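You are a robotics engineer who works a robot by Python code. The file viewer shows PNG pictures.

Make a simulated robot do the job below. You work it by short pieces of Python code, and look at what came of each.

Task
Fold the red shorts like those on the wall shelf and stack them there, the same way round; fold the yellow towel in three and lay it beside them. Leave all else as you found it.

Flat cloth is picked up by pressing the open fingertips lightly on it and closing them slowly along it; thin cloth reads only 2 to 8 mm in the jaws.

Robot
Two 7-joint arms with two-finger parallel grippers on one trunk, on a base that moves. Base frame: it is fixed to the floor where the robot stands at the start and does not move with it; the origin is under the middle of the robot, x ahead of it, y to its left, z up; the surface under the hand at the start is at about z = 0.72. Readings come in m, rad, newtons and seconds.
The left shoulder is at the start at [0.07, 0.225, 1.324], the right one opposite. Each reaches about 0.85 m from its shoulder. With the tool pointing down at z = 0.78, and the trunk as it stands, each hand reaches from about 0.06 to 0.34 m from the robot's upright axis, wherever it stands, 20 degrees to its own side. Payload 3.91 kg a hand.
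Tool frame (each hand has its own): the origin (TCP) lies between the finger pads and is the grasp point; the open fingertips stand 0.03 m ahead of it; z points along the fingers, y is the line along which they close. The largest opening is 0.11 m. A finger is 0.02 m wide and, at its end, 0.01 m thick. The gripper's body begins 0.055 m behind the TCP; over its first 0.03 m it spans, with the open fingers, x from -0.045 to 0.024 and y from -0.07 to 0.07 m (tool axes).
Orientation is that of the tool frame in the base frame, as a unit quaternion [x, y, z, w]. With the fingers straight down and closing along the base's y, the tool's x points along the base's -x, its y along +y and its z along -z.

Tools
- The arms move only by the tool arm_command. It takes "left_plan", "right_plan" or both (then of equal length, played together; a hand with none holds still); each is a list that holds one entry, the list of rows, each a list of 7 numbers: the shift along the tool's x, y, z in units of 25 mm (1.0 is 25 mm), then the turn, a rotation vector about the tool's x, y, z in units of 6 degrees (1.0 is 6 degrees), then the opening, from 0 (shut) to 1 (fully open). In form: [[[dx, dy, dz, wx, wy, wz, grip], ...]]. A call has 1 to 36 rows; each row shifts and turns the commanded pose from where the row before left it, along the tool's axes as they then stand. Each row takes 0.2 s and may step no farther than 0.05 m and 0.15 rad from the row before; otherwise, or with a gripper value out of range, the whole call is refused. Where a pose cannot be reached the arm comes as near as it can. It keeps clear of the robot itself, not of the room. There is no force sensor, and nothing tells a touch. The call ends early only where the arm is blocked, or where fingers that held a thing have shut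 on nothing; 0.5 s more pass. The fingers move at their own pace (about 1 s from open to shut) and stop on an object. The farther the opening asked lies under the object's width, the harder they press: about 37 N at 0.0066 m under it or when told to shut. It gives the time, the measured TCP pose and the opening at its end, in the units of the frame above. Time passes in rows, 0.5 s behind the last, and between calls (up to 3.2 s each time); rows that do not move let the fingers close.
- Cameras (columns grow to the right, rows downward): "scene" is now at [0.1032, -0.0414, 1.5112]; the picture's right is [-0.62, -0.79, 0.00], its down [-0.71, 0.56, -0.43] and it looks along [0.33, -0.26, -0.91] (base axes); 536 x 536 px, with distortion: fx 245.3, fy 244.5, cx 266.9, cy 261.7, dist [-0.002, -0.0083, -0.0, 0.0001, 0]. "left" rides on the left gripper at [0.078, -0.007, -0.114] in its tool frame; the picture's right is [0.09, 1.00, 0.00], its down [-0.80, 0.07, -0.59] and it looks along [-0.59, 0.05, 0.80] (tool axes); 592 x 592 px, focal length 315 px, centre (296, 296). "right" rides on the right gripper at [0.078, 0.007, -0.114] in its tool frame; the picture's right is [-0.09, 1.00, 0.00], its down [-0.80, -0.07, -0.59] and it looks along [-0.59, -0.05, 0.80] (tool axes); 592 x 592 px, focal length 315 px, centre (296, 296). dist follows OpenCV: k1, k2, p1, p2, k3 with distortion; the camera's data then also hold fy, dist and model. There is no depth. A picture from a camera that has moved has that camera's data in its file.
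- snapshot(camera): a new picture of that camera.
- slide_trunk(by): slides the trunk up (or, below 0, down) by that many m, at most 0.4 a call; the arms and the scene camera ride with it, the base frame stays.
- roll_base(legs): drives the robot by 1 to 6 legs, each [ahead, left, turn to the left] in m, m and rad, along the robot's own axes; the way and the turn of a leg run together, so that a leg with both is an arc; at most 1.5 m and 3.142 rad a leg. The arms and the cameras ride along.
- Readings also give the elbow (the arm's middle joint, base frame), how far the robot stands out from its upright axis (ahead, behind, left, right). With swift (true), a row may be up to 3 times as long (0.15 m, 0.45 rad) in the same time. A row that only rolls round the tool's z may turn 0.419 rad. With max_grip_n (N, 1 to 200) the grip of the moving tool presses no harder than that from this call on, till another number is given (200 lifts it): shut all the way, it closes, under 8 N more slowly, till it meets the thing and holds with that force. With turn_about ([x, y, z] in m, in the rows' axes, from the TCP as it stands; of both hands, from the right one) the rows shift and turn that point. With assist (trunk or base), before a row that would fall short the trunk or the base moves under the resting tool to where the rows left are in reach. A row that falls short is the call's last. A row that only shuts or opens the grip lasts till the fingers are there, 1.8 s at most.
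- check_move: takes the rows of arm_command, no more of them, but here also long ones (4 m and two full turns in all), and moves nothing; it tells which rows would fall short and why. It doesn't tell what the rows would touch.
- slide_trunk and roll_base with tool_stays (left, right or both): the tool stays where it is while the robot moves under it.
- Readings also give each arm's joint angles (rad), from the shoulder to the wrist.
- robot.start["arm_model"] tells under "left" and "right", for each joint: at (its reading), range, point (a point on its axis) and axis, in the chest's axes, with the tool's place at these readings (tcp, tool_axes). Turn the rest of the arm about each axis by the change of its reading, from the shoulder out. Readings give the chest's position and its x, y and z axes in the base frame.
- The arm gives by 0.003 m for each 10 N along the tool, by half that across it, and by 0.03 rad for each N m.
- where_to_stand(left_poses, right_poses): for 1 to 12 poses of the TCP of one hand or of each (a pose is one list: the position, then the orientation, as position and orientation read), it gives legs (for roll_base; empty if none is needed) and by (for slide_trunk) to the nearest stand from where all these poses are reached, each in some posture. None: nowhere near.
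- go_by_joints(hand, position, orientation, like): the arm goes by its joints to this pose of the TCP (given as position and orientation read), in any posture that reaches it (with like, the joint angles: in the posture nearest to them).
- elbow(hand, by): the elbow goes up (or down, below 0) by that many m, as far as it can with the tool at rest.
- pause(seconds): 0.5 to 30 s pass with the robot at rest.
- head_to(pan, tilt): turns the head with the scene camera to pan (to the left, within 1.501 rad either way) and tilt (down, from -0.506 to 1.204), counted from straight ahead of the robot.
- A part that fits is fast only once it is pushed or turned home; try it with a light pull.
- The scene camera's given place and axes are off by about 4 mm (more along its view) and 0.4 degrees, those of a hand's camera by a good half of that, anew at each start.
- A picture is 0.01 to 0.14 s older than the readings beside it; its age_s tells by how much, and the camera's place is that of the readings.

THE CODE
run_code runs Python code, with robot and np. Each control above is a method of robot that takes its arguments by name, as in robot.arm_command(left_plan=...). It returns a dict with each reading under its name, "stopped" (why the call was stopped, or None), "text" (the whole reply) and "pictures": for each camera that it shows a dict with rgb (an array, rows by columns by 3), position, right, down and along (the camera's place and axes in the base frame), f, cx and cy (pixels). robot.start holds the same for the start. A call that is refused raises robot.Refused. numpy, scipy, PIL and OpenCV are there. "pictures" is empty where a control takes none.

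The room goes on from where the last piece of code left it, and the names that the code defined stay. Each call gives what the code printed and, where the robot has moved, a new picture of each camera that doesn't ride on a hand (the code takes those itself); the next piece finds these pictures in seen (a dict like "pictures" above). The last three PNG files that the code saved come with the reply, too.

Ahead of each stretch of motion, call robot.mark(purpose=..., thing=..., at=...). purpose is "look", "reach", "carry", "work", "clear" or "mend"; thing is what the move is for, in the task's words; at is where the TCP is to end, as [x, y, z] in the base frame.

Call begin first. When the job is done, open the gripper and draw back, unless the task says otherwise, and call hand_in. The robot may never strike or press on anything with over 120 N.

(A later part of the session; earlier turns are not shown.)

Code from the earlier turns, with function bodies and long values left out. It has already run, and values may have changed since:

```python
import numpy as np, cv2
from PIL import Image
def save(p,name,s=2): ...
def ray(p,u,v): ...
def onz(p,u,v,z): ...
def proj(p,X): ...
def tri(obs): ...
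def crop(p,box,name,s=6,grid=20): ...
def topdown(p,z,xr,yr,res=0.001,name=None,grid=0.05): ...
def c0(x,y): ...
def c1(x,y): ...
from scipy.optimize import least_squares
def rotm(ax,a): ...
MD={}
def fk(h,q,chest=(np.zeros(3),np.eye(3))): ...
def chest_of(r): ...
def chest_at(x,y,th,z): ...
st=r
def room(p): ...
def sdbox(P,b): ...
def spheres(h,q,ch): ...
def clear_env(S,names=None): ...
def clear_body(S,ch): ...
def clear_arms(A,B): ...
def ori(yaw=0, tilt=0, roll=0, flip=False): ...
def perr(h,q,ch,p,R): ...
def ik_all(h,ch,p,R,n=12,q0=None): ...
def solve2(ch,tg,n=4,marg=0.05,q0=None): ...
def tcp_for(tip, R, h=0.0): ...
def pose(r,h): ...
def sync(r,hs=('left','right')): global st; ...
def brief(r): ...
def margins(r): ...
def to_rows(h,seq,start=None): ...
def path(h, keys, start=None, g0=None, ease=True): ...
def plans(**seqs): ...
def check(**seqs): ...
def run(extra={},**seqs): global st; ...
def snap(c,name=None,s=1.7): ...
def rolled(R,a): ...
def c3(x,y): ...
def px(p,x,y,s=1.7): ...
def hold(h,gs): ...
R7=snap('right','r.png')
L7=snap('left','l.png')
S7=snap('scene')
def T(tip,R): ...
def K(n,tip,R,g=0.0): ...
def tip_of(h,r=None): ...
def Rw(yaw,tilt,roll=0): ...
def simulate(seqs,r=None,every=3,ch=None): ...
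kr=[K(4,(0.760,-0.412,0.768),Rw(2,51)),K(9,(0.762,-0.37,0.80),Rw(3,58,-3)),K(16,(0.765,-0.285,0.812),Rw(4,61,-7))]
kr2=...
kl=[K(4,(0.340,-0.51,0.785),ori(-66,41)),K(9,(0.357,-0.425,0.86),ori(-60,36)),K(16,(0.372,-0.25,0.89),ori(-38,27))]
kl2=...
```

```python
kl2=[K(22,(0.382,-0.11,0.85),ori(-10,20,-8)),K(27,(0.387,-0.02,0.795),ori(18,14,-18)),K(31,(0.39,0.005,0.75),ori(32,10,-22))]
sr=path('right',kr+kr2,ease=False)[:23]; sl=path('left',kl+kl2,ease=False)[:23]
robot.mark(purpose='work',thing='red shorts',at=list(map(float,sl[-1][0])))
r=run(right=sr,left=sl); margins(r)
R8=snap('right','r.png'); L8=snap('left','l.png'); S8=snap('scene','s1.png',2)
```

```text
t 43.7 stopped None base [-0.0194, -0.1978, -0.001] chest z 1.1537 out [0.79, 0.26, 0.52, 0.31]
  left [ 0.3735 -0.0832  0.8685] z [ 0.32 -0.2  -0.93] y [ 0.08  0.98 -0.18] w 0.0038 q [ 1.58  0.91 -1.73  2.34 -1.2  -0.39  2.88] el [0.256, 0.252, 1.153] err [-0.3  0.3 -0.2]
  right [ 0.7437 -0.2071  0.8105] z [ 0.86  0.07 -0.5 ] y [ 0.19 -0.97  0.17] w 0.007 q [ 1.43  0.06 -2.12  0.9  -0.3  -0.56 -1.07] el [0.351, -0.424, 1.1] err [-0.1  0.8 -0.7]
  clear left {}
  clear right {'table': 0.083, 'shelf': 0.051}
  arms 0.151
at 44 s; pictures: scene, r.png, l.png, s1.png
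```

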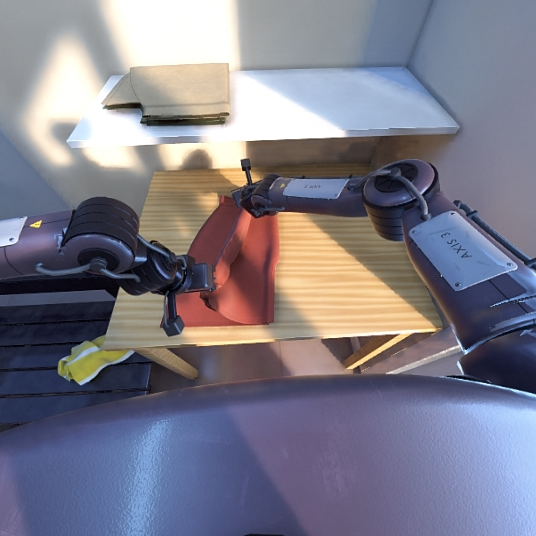

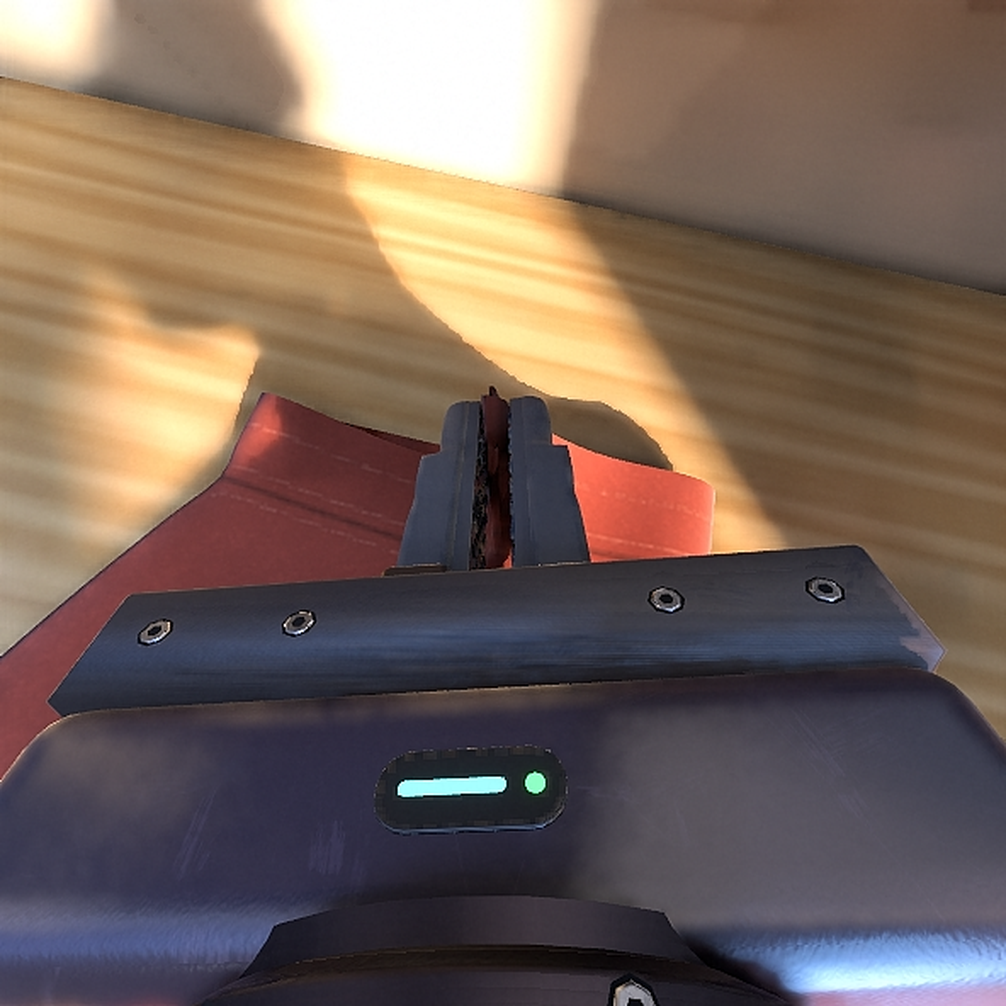

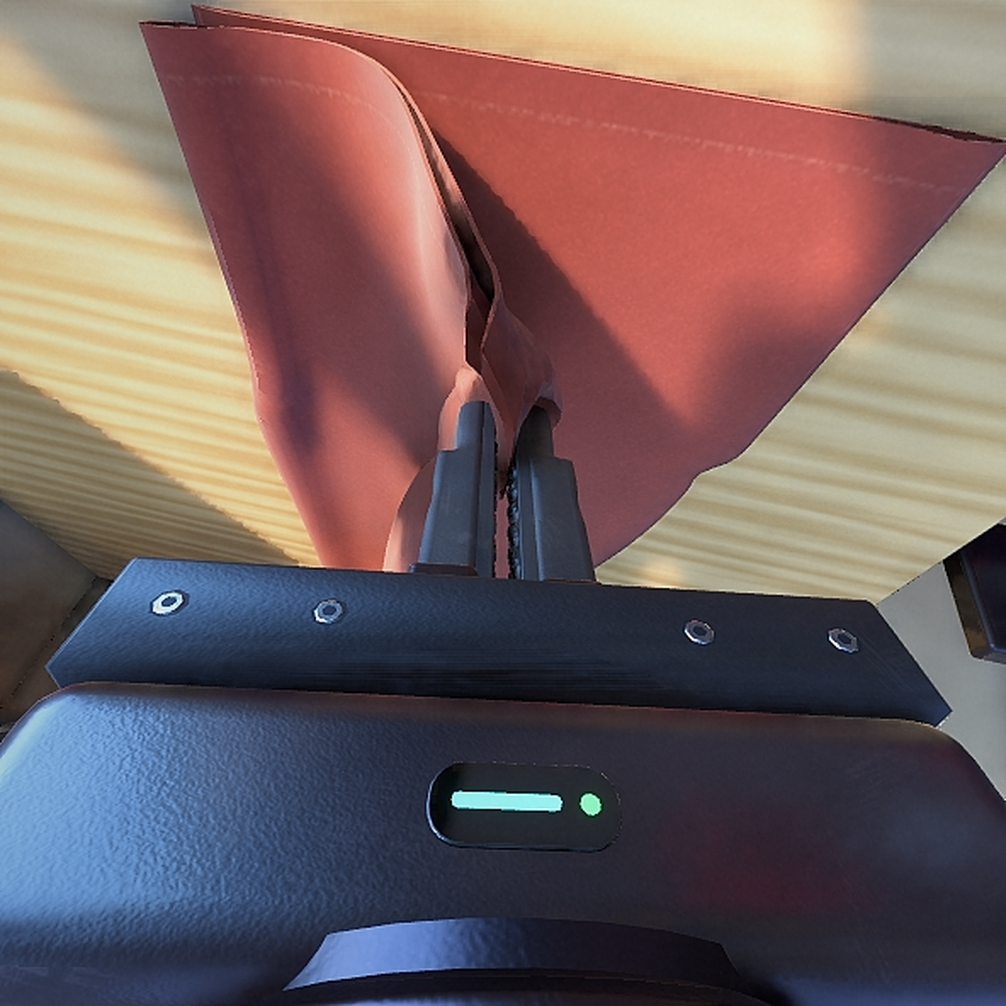

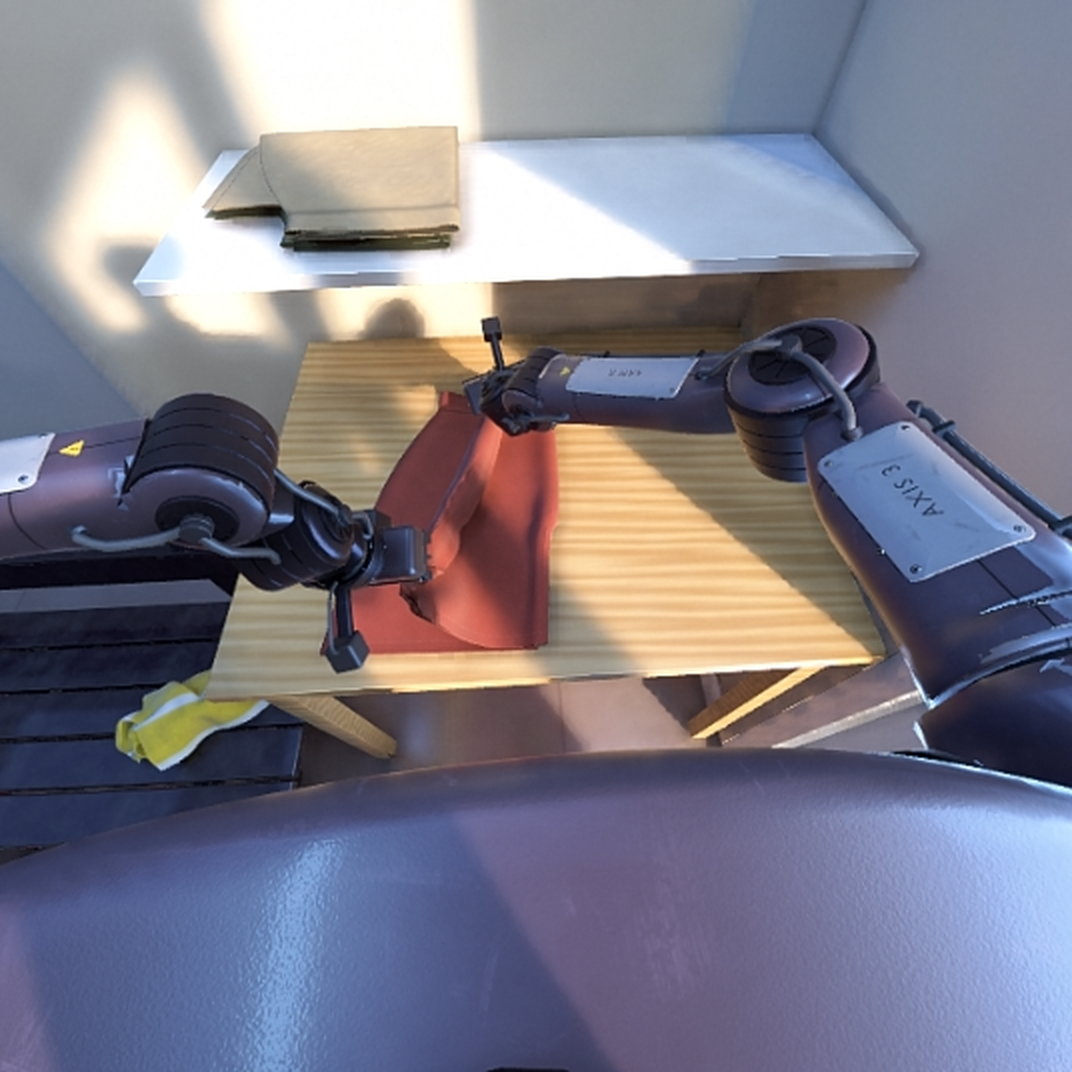

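```python
print('waist L',onz(*px(R8,263,393),0.731),onz(*px(R8,222,474),0.724))
print('fold at waist',onz(*px(R8,714,492),0.738))
print('hem L',onz(*px(L8,1008,143),0.725),'inner low',onz(*px(L8,193,5),0.723),'inner top',onz(*px(L8,140,23),0.727))
a=topdown(S8,0.725,(0.25,0.88),(-0.4,0.15),res=0.0008);b=topdown(L8,0.725,(0.25,0.88),(-0.4,0.15),res=0.0008)
Image.fromarray(np.hstack([a,b])).save('t1.png')
crop(L8,(220,130,370,330),'c1.png',5)
print(tip_of('left'),tip_of('right'))
```

```text
waist L [ 0.8054 -0.1016  0.731 ] [ 0.768  -0.0945  0.724 ]
fold at waist [ 0.792 -0.298  0.738]
hem L [0.3384 0.0522 0.725 ] inner low [ 0.3185 -0.2296  0.723 ] inner top [ 0.3236 -0.2513  0.727 ]
[ 0.383  -0.0891  0.8406] [ 0.7695 -0.2049  0.7954]
at 44 s; pictures: t1.png, c1.png
```

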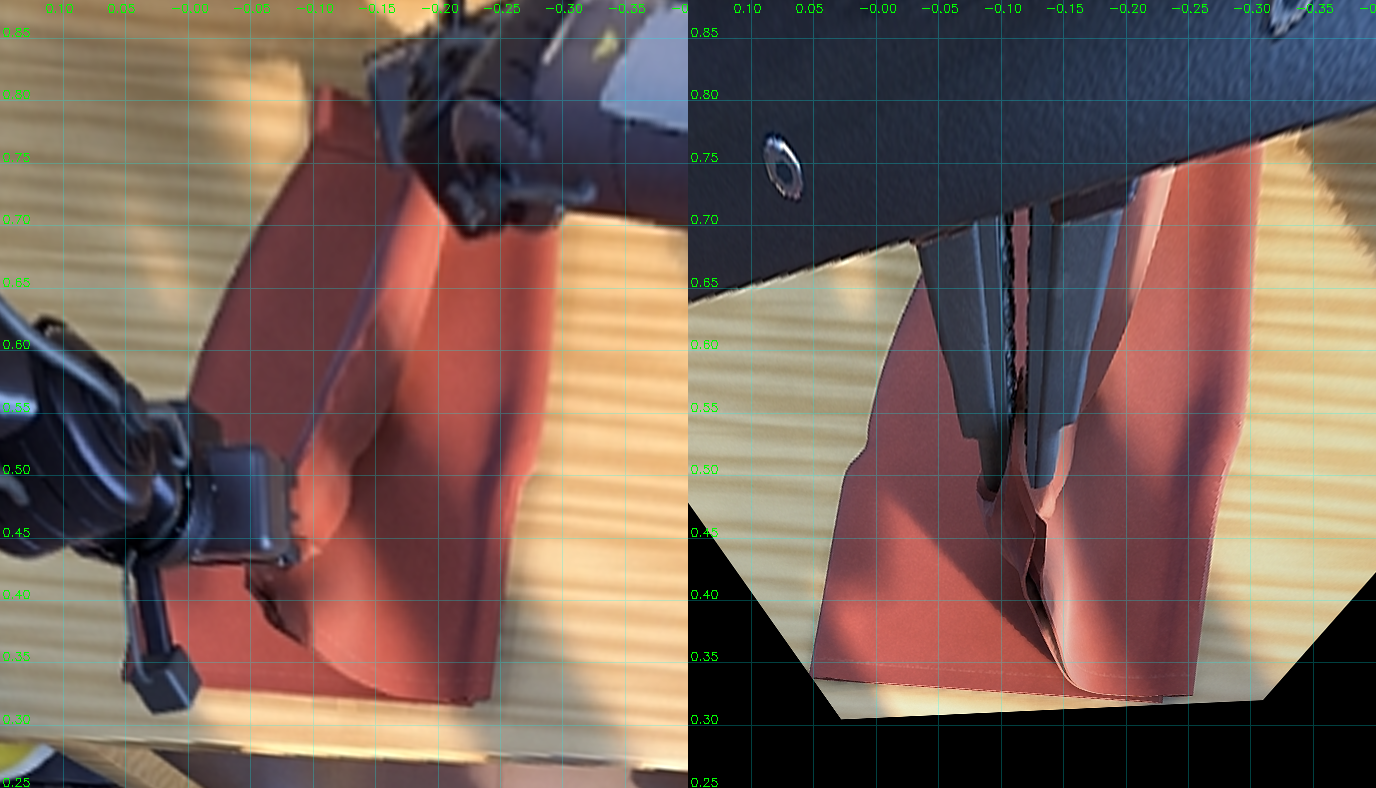

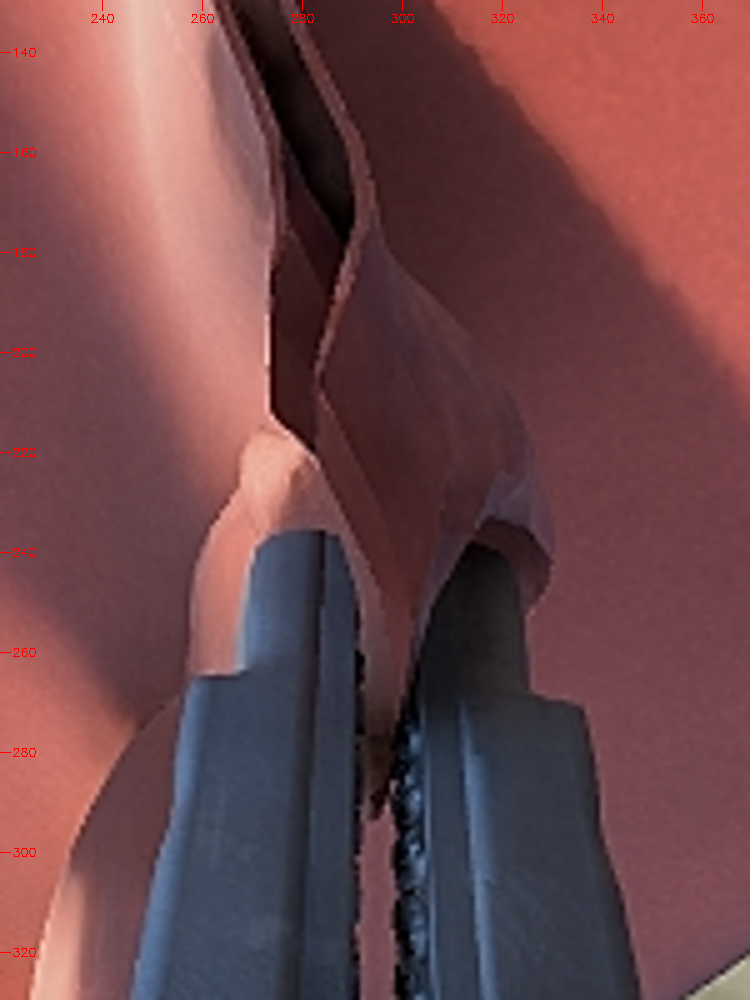

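```python
kr2=[K(4,(0.773,-0.172,0.772),Rw(5,58,-14)),K(8,(0.777,-0.156,0.748),Rw(5,56,-15))]
kl2=[K(4,(0.385,-0.02,0.795),ori(18,14,-18)),K(8,(0.386,0.008,0.748),ori(32,10,-22))]
sr=path('right',kr2,ease=False); sl=path('left',kl2,ease=False)
r=check(right=sr,left=sl)
if 'every row is in reach' in r['text']:
    robot.mark(purpose='work',thing='red shorts',at=list(map(float,sl[-1][0])))
    r=run(right=sr,left=sl); margins(r)
    R8=snap('right','r.png'); L8=snap('left','l.png'); S8=snap('scene')
    a=topdown(S8,0.728,(0.25,0.88),(-0.4,0.15),res=0.0008);b=topdown(L8,0.728,(0.25,0.88),(-0.4,0.15),res=0.0008)
    Image.fromarray(np.hstack([a,b])).save('t1.png')
```

```text
every row is in reach
t 46.0 stopped None base [-0.0194, -0.1978, -0.001] chest z 1.1537 out [0.8, 0.26, 0.58, 0.29]
  left [0.3755 0.0148 0.7752] z [ 0.34 -0.22 -0.91] y [-0.49  0.79 -0.38] w 0.0038 q [ 1.28  1.3  -1.82  2.23 -0.73 -0.47  2.84] el [0.149, 0.312, 1.121] err [-0.2  0.2 -0.2]
  right [ 0.7539 -0.1563  0.7635] z [ 0.83  0.07 -0.56] y [ 0.23 -0.95  0.21] w 0.007 q [ 1.19 -0.31 -2.1   0.22 -0.31 -0.3  -1.22] el [0.311, -0.315, 1.04] err [ 1.7  1.9 -1.3]
  clear left {'table': 0.082}
  clear right {'table': 0.04, 'shelf': 0.089}
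  arms 0.178
at 46 s; pictures: scene, r.png, l.png, t1.png
```

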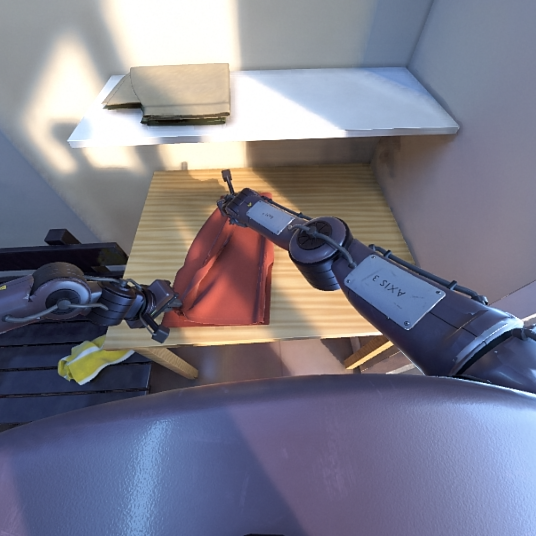

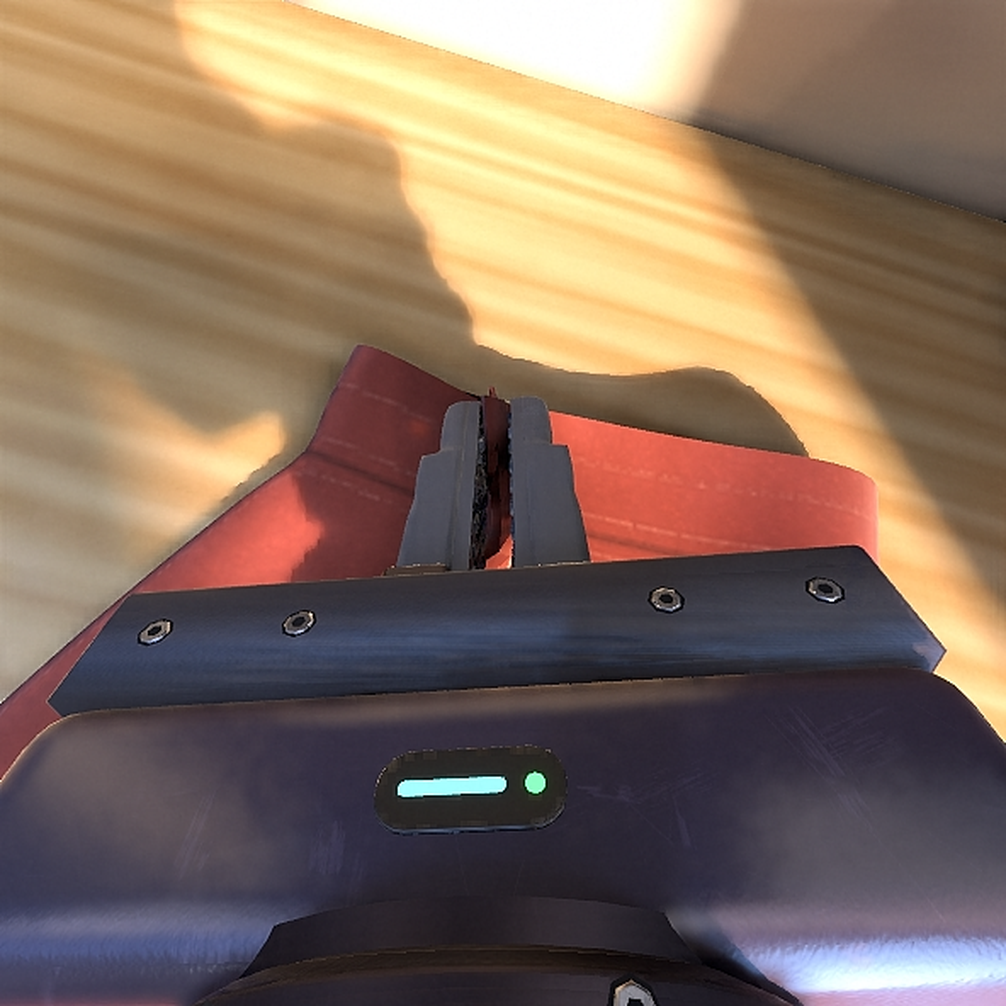

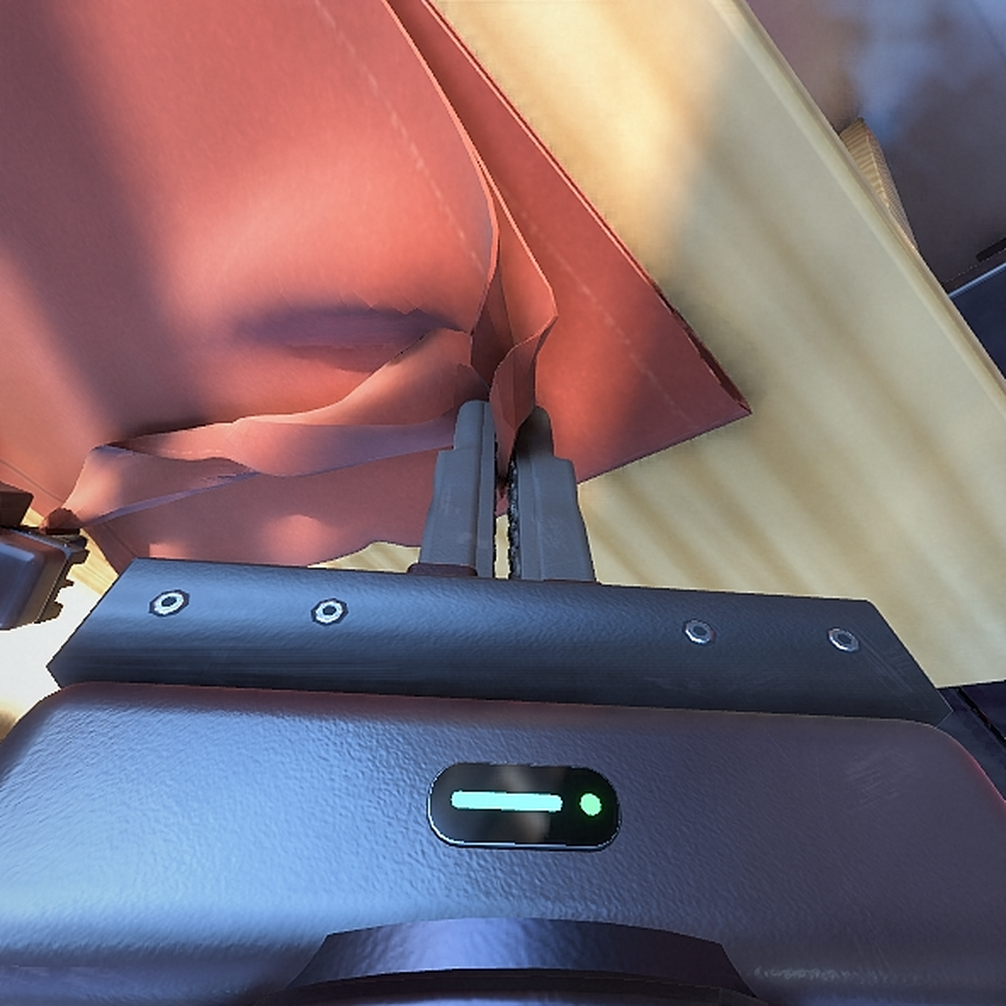

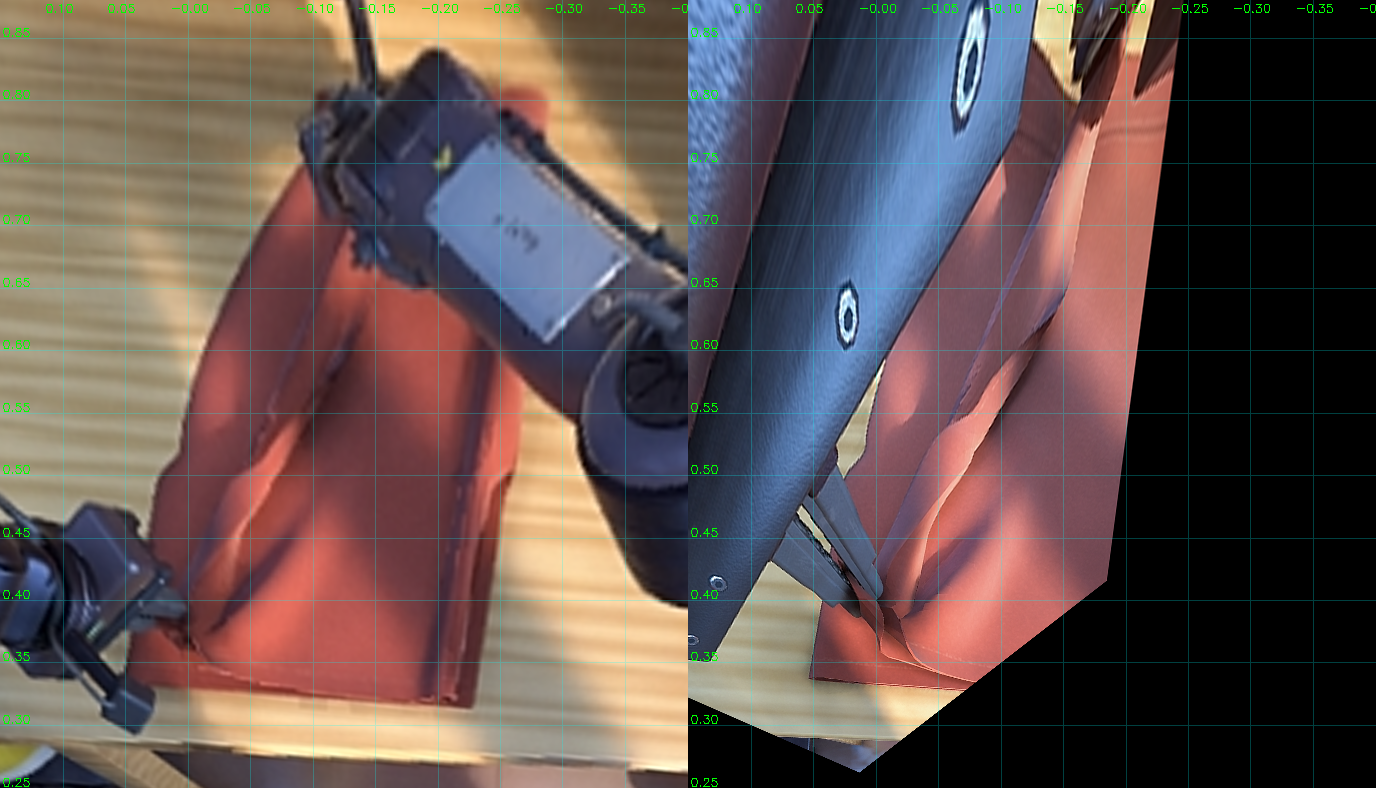

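```python
kr3=[K(3,(0.776,-0.153,0.753),Rw(5,56,-15),0.45),K(6,(0.76,-0.145,0.775),Rw(7,55,-10),0.6),K(11,(0.70,-0.19,0.81),Rw(15,52,0),0.72)]
kl3=[K(3,(0.384,0.012,0.755),ori(32,10,-22),0.45),K(6,(0.372,0.035,0.785),ori(25,12,-20),0.6),K(11,(0.40,0.07,0.83),ori(5,20,-10),0.72)]
sr=path('right',kr3,ease=False); sl=path('left',kl3,ease=False)
r=check(right=sr,left=sl)
if 'every row is in reach' in r['text']:
    robot.mark(purpose='clear',thing='red shorts',at=list(map(float,sl[-1][0])))
    r=run(right=sr,left=sl); margins(r)
    R8=snap('right','r.png'); L8=snap('left','l.png'); S8=snap('scene')
    a=topdown(S8,0.728,(0.25,0.88),(-0.4,0.15),res=0.0008);b=topdown(L8,0.728,(0.25,0.88),(-0.4,0.15),res=0.0008)
    Image.fromarray(np.hstack([a,b])).save('t1.png')
```

```text
every row is in reach
t 49.8 stopped None base [-0.0194, -0.1978, -0.001] chest z 1.1536 out [0.73, 0.26, 0.59, 0.37]
  left [0.3884 0.0749 0.8573] z [ 0.36 -0.14 -0.92] y [-0.08  0.98 -0.18] w 0.0794 q [ 1.45  1.47 -1.65  2.31 -1.06 -0.31  2.43] el [0.105, 0.325, 1.146] err [-1.   0.9 -0.5]
  right [ 0.6777 -0.195   0.8278] z [ 0.76  0.2  -0.62] y [ 0.26 -0.97  0.  ] w 0.0799 q [ 1.43  0.3  -1.89  1.28 -0.42 -0.58 -1.08] el [0.343, -0.491, 1.107] err [ 0.5  1.1 -0.7]
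  clear left {}
  clear right {'table': 0.119, 'shelf': 0.026, 'rwall': 0.139}
  arms 0.228
at 50 s; pictures: scene, r.png, l.png, t1.png
```

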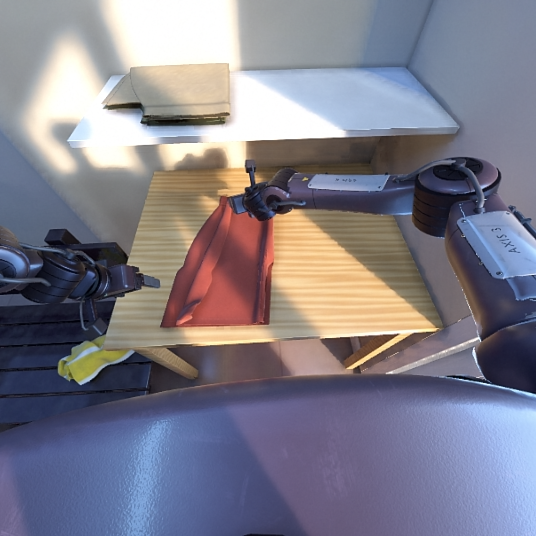

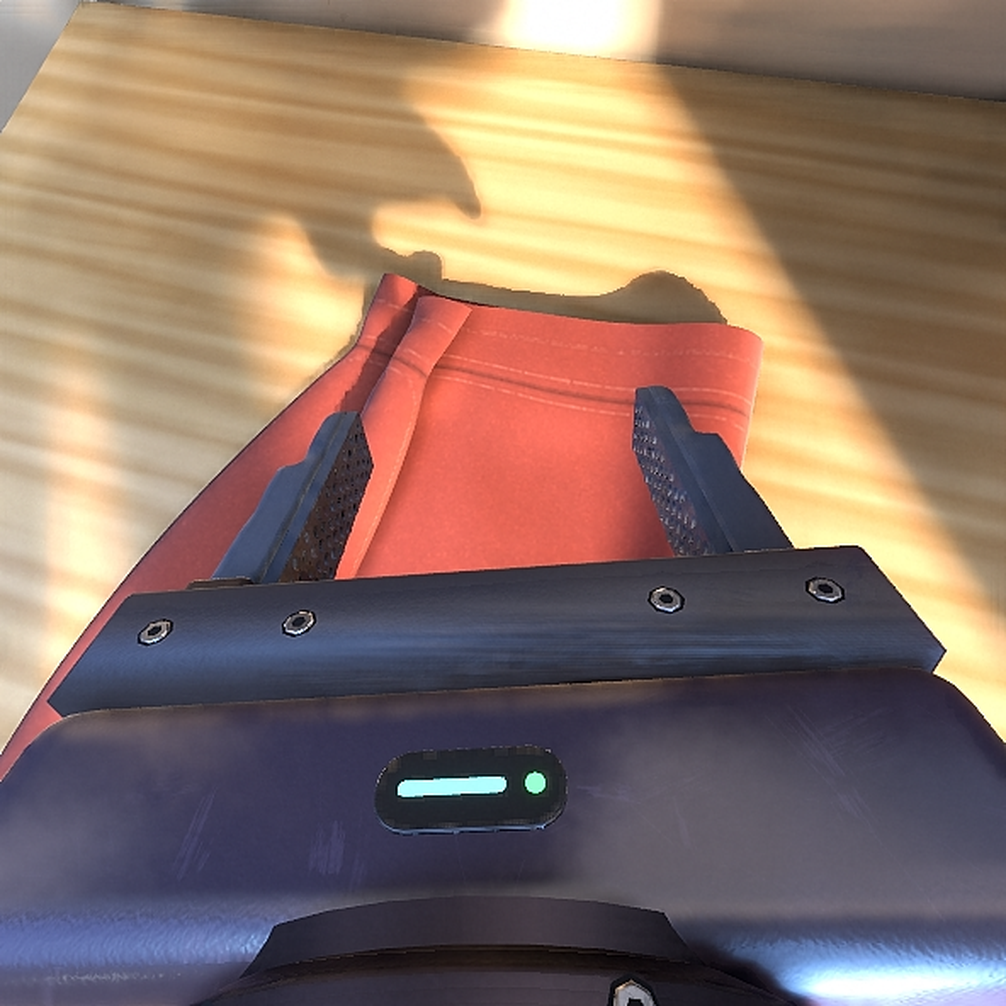

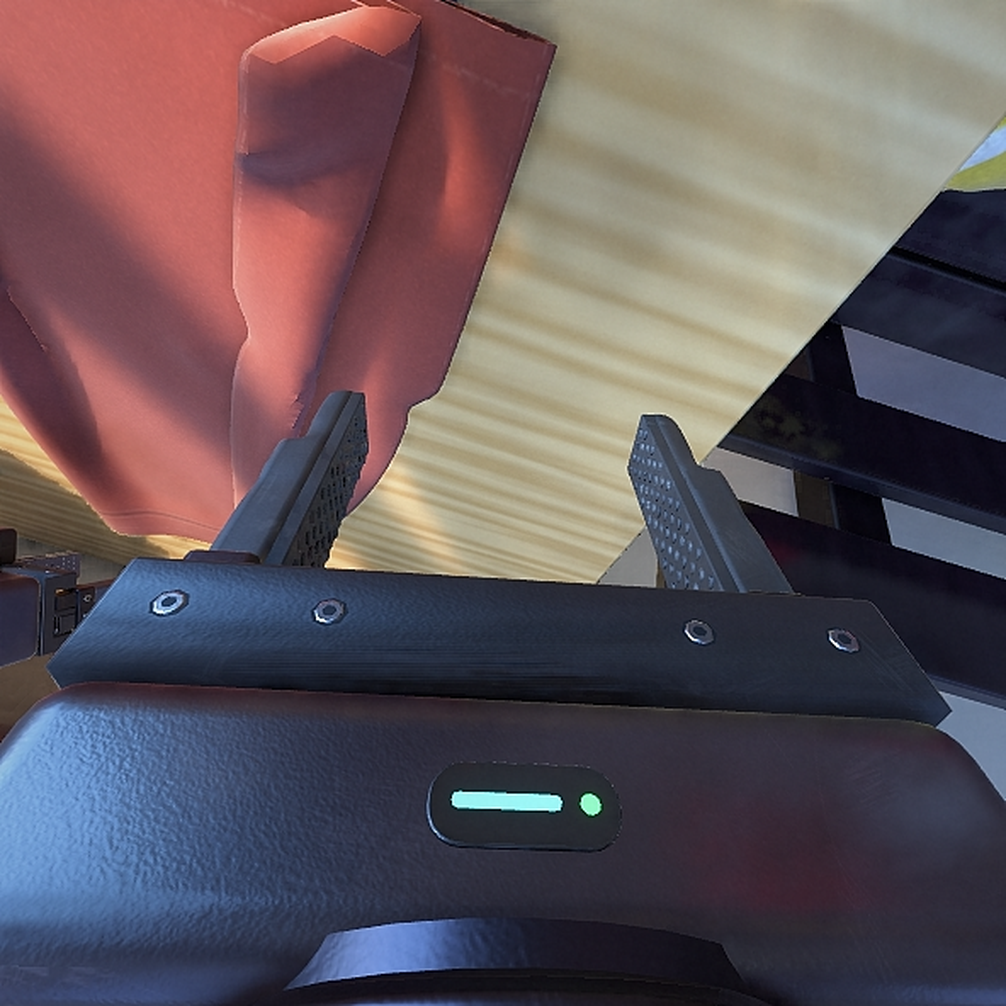

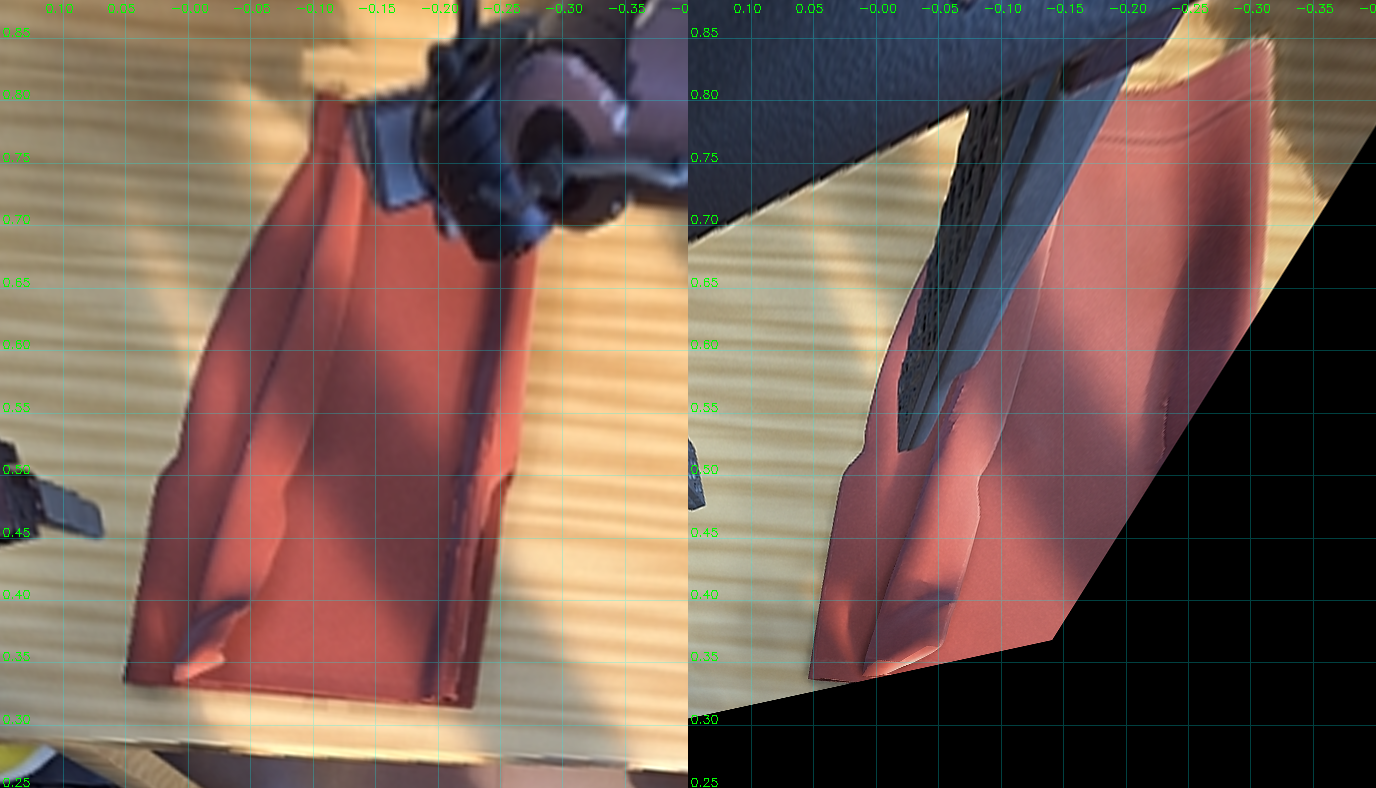

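```python
Rb=ori(-104,0)
kl=[K(7,(0.45,0.0,0.80),ori(-45,10,-3),0.9),K(13,(0.495,-0.10,0.765),ori(-92,2),1.0),K(16,(0.498,-0.118,0.742),Rb,1.0)]
kr=[K(8,(0.66,-0.30,0.79),Rw(30,50,0),0.72),K(16,(0.68,-0.33,0.785),Rw(38,48,0),0.72)]
sl=path('left',kl,ease=False); sr=path('right',kr,ease=False)
r=check(right=sr,left=sl); simulate(dict(right=sr,left=sl),every=4)
```

```text
every row is in reach
4 r e0.000 {'shelf': 0.044, 'rwall': 0.066} l e0.000 {} arms 0.249
8 r e0.000 {'shelf': 0.051, 'rwall': 0.032} l e0.000 {} arms 0.239
12 r e0.000 {'shelf': 0.05, 'rwall': 0.024} l e0.000 {} arms 0.180
16 r e0.000 {'shelf': 0.048, 'rwall': 0.033} l e0.000 {} arms 0.145
at 50 s; pictures: scene
```

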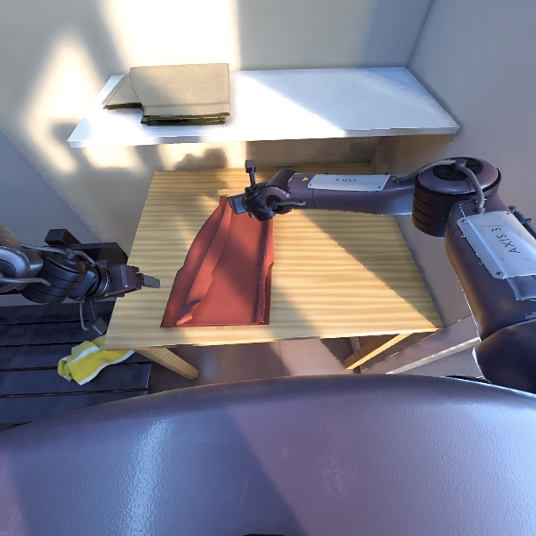

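```python
kr=[K(8,(0.715,-0.25,0.795),Rw(24,51,0),0.72),K(16,(0.735,-0.285,0.78),Rw(30,49,0),0.72)]
sr=path('right',kr,ease=False)
r=check(right=sr,left=sl); simulate(dict(right=sr,left=sl),every=4)
if 'every row is in reach' in r['text']:
    robot.mark(purpose='mend',thing='red shorts',at=list(map(float,sl[-1][0])))
    r=run(right=sr,left=sl); margins(r)
    R9=snap('right','r.png'); L9=snap('left','l.png'); S9=snap('scene')
```

```text
every row is in reach
4 r e0.000 {'shelf': 0.034} l e0.000 {} arms 0.235
8 r e0.000 {'shelf': 0.041} l e0.000 {} arms 0.218
12 r e0.000 {'shelf': 0.048} l e0.000 {} arms 0.134
16 r e0.000 {'shelf': 0.048} l e0.000 {} arms 0.108
t 54.2 stopped None base [-0.0194, -0.1978, -0.001] chest z 1.1537 out [0.78, 0.26, 0.38, 0.42]
  left [ 0.4971 -0.1175  0.7716] z [-0.   -0.01 -1.  ] y [ 0.97 -0.25  0.  ] w 0.1096 q [ 1.55  0.33 -1.94  1.41 -1.19  0.04  0.84] el [0.345, 0.107, 1.142] err [-0.9  0.5 -0.4]
  right [ 0.7164 -0.2959  0.7997] z [ 0.66  0.37 -0.65] y [ 0.5  -0.87  0.  ] w 0.0799 q [ 1.44  0.45 -2.01  1.11 -0.23 -0.08 -1.37] el [0.329, -0.537, 1.11] err [1.  0.4 0. ]
  clear left {'table': 0.102, 'shelf': 0.105}
  clear right {'table': 0.094, 'shelf': 0.048, 'rwall': 0.091}
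  arms 0.109
at 54 s; pictures: scene, r.png, l.png
```

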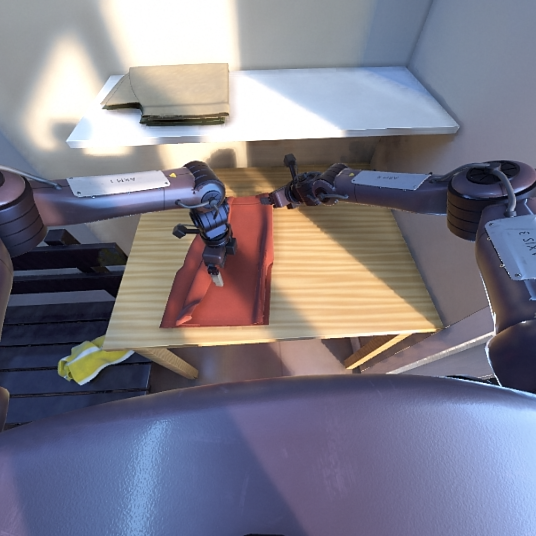

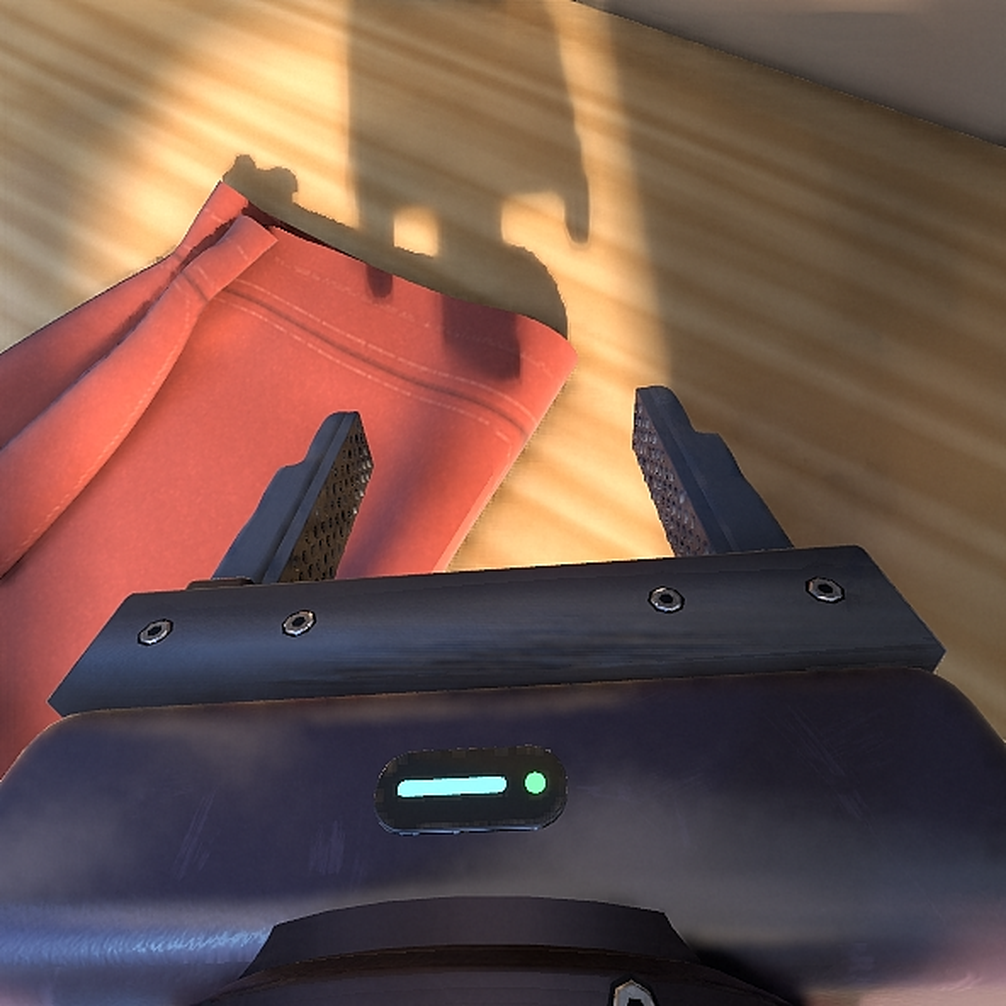

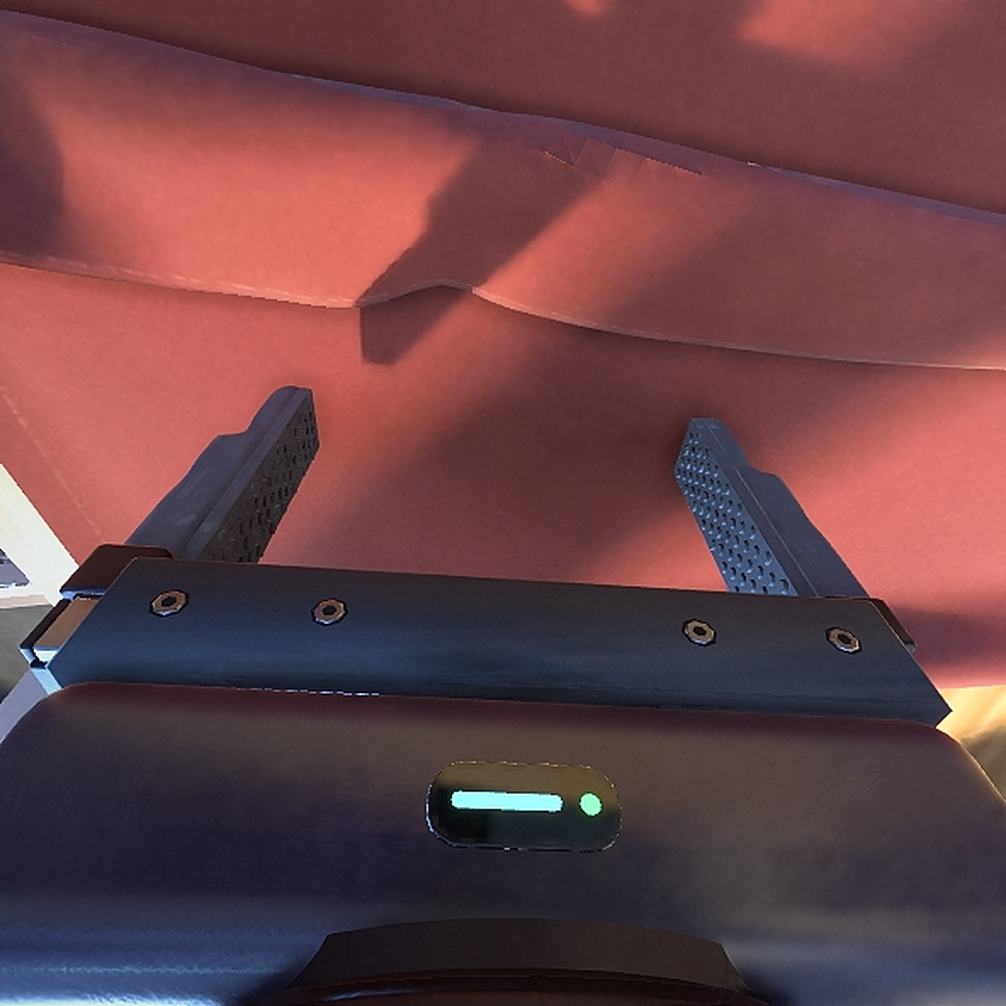

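```python
print('notch',tri([px(L9,440,283),px(L8,247,333)]),tri([px(L9,352,306),px(L8,233,290)]))
print('flap waist corner',tri([px(R9,277,238),px(R8,472,309)]),'low corner',tri([px(R9,222,180),px(R8,386,273)]))
print('band/flap',tri([px(R9,207,301),px(R8,436,369)]),'fold corner',tri([px(R9,573,347),px(R8,759,337)]))
# sun from right finger's shadow
p,R=pose(st,'right'); f=p+R@np.array([0,0.045,0.03]); s=onz(*px(R9,580,241),0.72); print(f,s,(s-f)/(f[2]-0.72))
sun=(s-f)/(f[2]-0.72)
p,R=pose(st,'left'); f=p+R@np.array([0.01,-0.06,0.03])
for z in (0.724,0.727,0.73): print(z,proj(L9,f+sun*(f[2]-z))*1.7, proj(L9,f+R@np.array([-0.02,0,0])+sun*(f[2]-z))*1.7)
print(onz(*px(L9,200,290),0.731),onz(*px(L9,720,347),0.731))
```

```text
notch (array([ 0.4872, -0.0765,  0.7365]), [4.367450119252511e-05, 4.367450119243946e-05]) (array([ 0.4619, -0.0784,  0.7354]), [0.00032582814022995163, 0.00032582814022994307])
flap waist corner (array([ 0.7829, -0.1536,  0.7437]), [0.00010953076633417016, 0.00010953076633413485]) low corner (array([ 0.8048, -0.1024,  0.7315]), [3.0827449307361615e-05, 3.0827449307477916e-05])
band/flap (array([ 0.7451, -0.1469,  0.7499]), [0.001652195060196996, 0.001652195060196869]) fold corner (array([ 0.7939, -0.285 ,  0.7351]), [0.0010175865377432323, 0.0010175865377434075])
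[ 0.7585 -0.3238  0.7803] [ 0.8497 -0.2636  0.72  ] [ 1.5134  0.9981 -1.    ]
0.724 [[377.4838 279.7303]] [[380.8624 347.5269]]
0.727 [[363.3743 296.0232]] [[367.7677 362.7321]]
0.73 [[349.2292 312.3574]] [[354.6422 377.973 ]]
[ 0.4202 -0.0688  0.731 ] [ 0.5639 -0.1087  0.731 ]
at 54 s; pictures: none, as the robot has not moved
```

```python
kl=[K(2,(0.500,-0.112,0.7295),Rb,1.0),K(4,(0.505,-0.092,0.7285),Rb,1.0),K(13,(0.528,0.0,0.7295),Rb,1.0),K(16,(0.535,0.035,0.735),Rb,1.0),K(19,(0.54,0.05,0.775),ori(-115,5),1.0)]
sl=path('left',kl,ease=False); r=check(left=sl); simulate(dict(left=sl),every=6)
if 'every row is in reach' in r['text']:
    robot.mark(purpose='mend',thing='red shorts',at=list(map(float,sl[-1][0])))
    r=run(left=sl); margins(r)
    R9=snap('right','r.png'); L9=snap('left','l.png'); S9=snap('scene')
    a=topdown(S9,0.728,(0.25,0.88),(-0.4,0.15),res=0.0008);b=topdown(L9,0.728,(0.25,0.88),(-0.4,0.15),res=0.0008)
    Image.fromarray(np.hstack([a,b])).save('t1.png')
```

```text
every row is in reach
6 l e0.000 {} arms 0.141
12 l e0.000 {} arms 0.194
18 l e0.000 {'shelf': 0.061, 'benchback': 0.049} arms 0.250
19 l e0.000 {'shelf': 0.052, 'benchback': 0.055} arms 0.255
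t 58.5 stopped None base [-0.0194, -0.1978, -0.001] chest z 1.1515 out [0.78, 0.26, 0.47, 0.42]
  left [0.5404 0.0532 0.8043] z [-0.04 -0.08 -1.  ] y [ 0.91 -0.42  0.  ] w 0.1096 q [ 1.68  0.66 -2.05  1.34 -1.16  0.26  0.26] el [0.303, 0.198, 1.17] err [-0.7  0.8 -0.6]
  right [ 0.7158 -0.2954  0.7995] z [ 0.66  0.37 -0.65] y [ 0.5  -0.87  0.  ] w 0.0799 q [ 1.44  0.46 -2.01  1.12 -0.23 -0.08 -1.37] el [0.328, -0.538, 1.109] err [ 0.4  0.9 -0.2]
  clear left {'table': 0.135, 'shelf': 0.056, 'benchback': 0.054}
  clear right {'table': 0.094, 'shelf': 0.049, 'rwall': 0.091}
  arms 0.258
at 59 s; pictures: scene, r.png, l.png, t1.png
```

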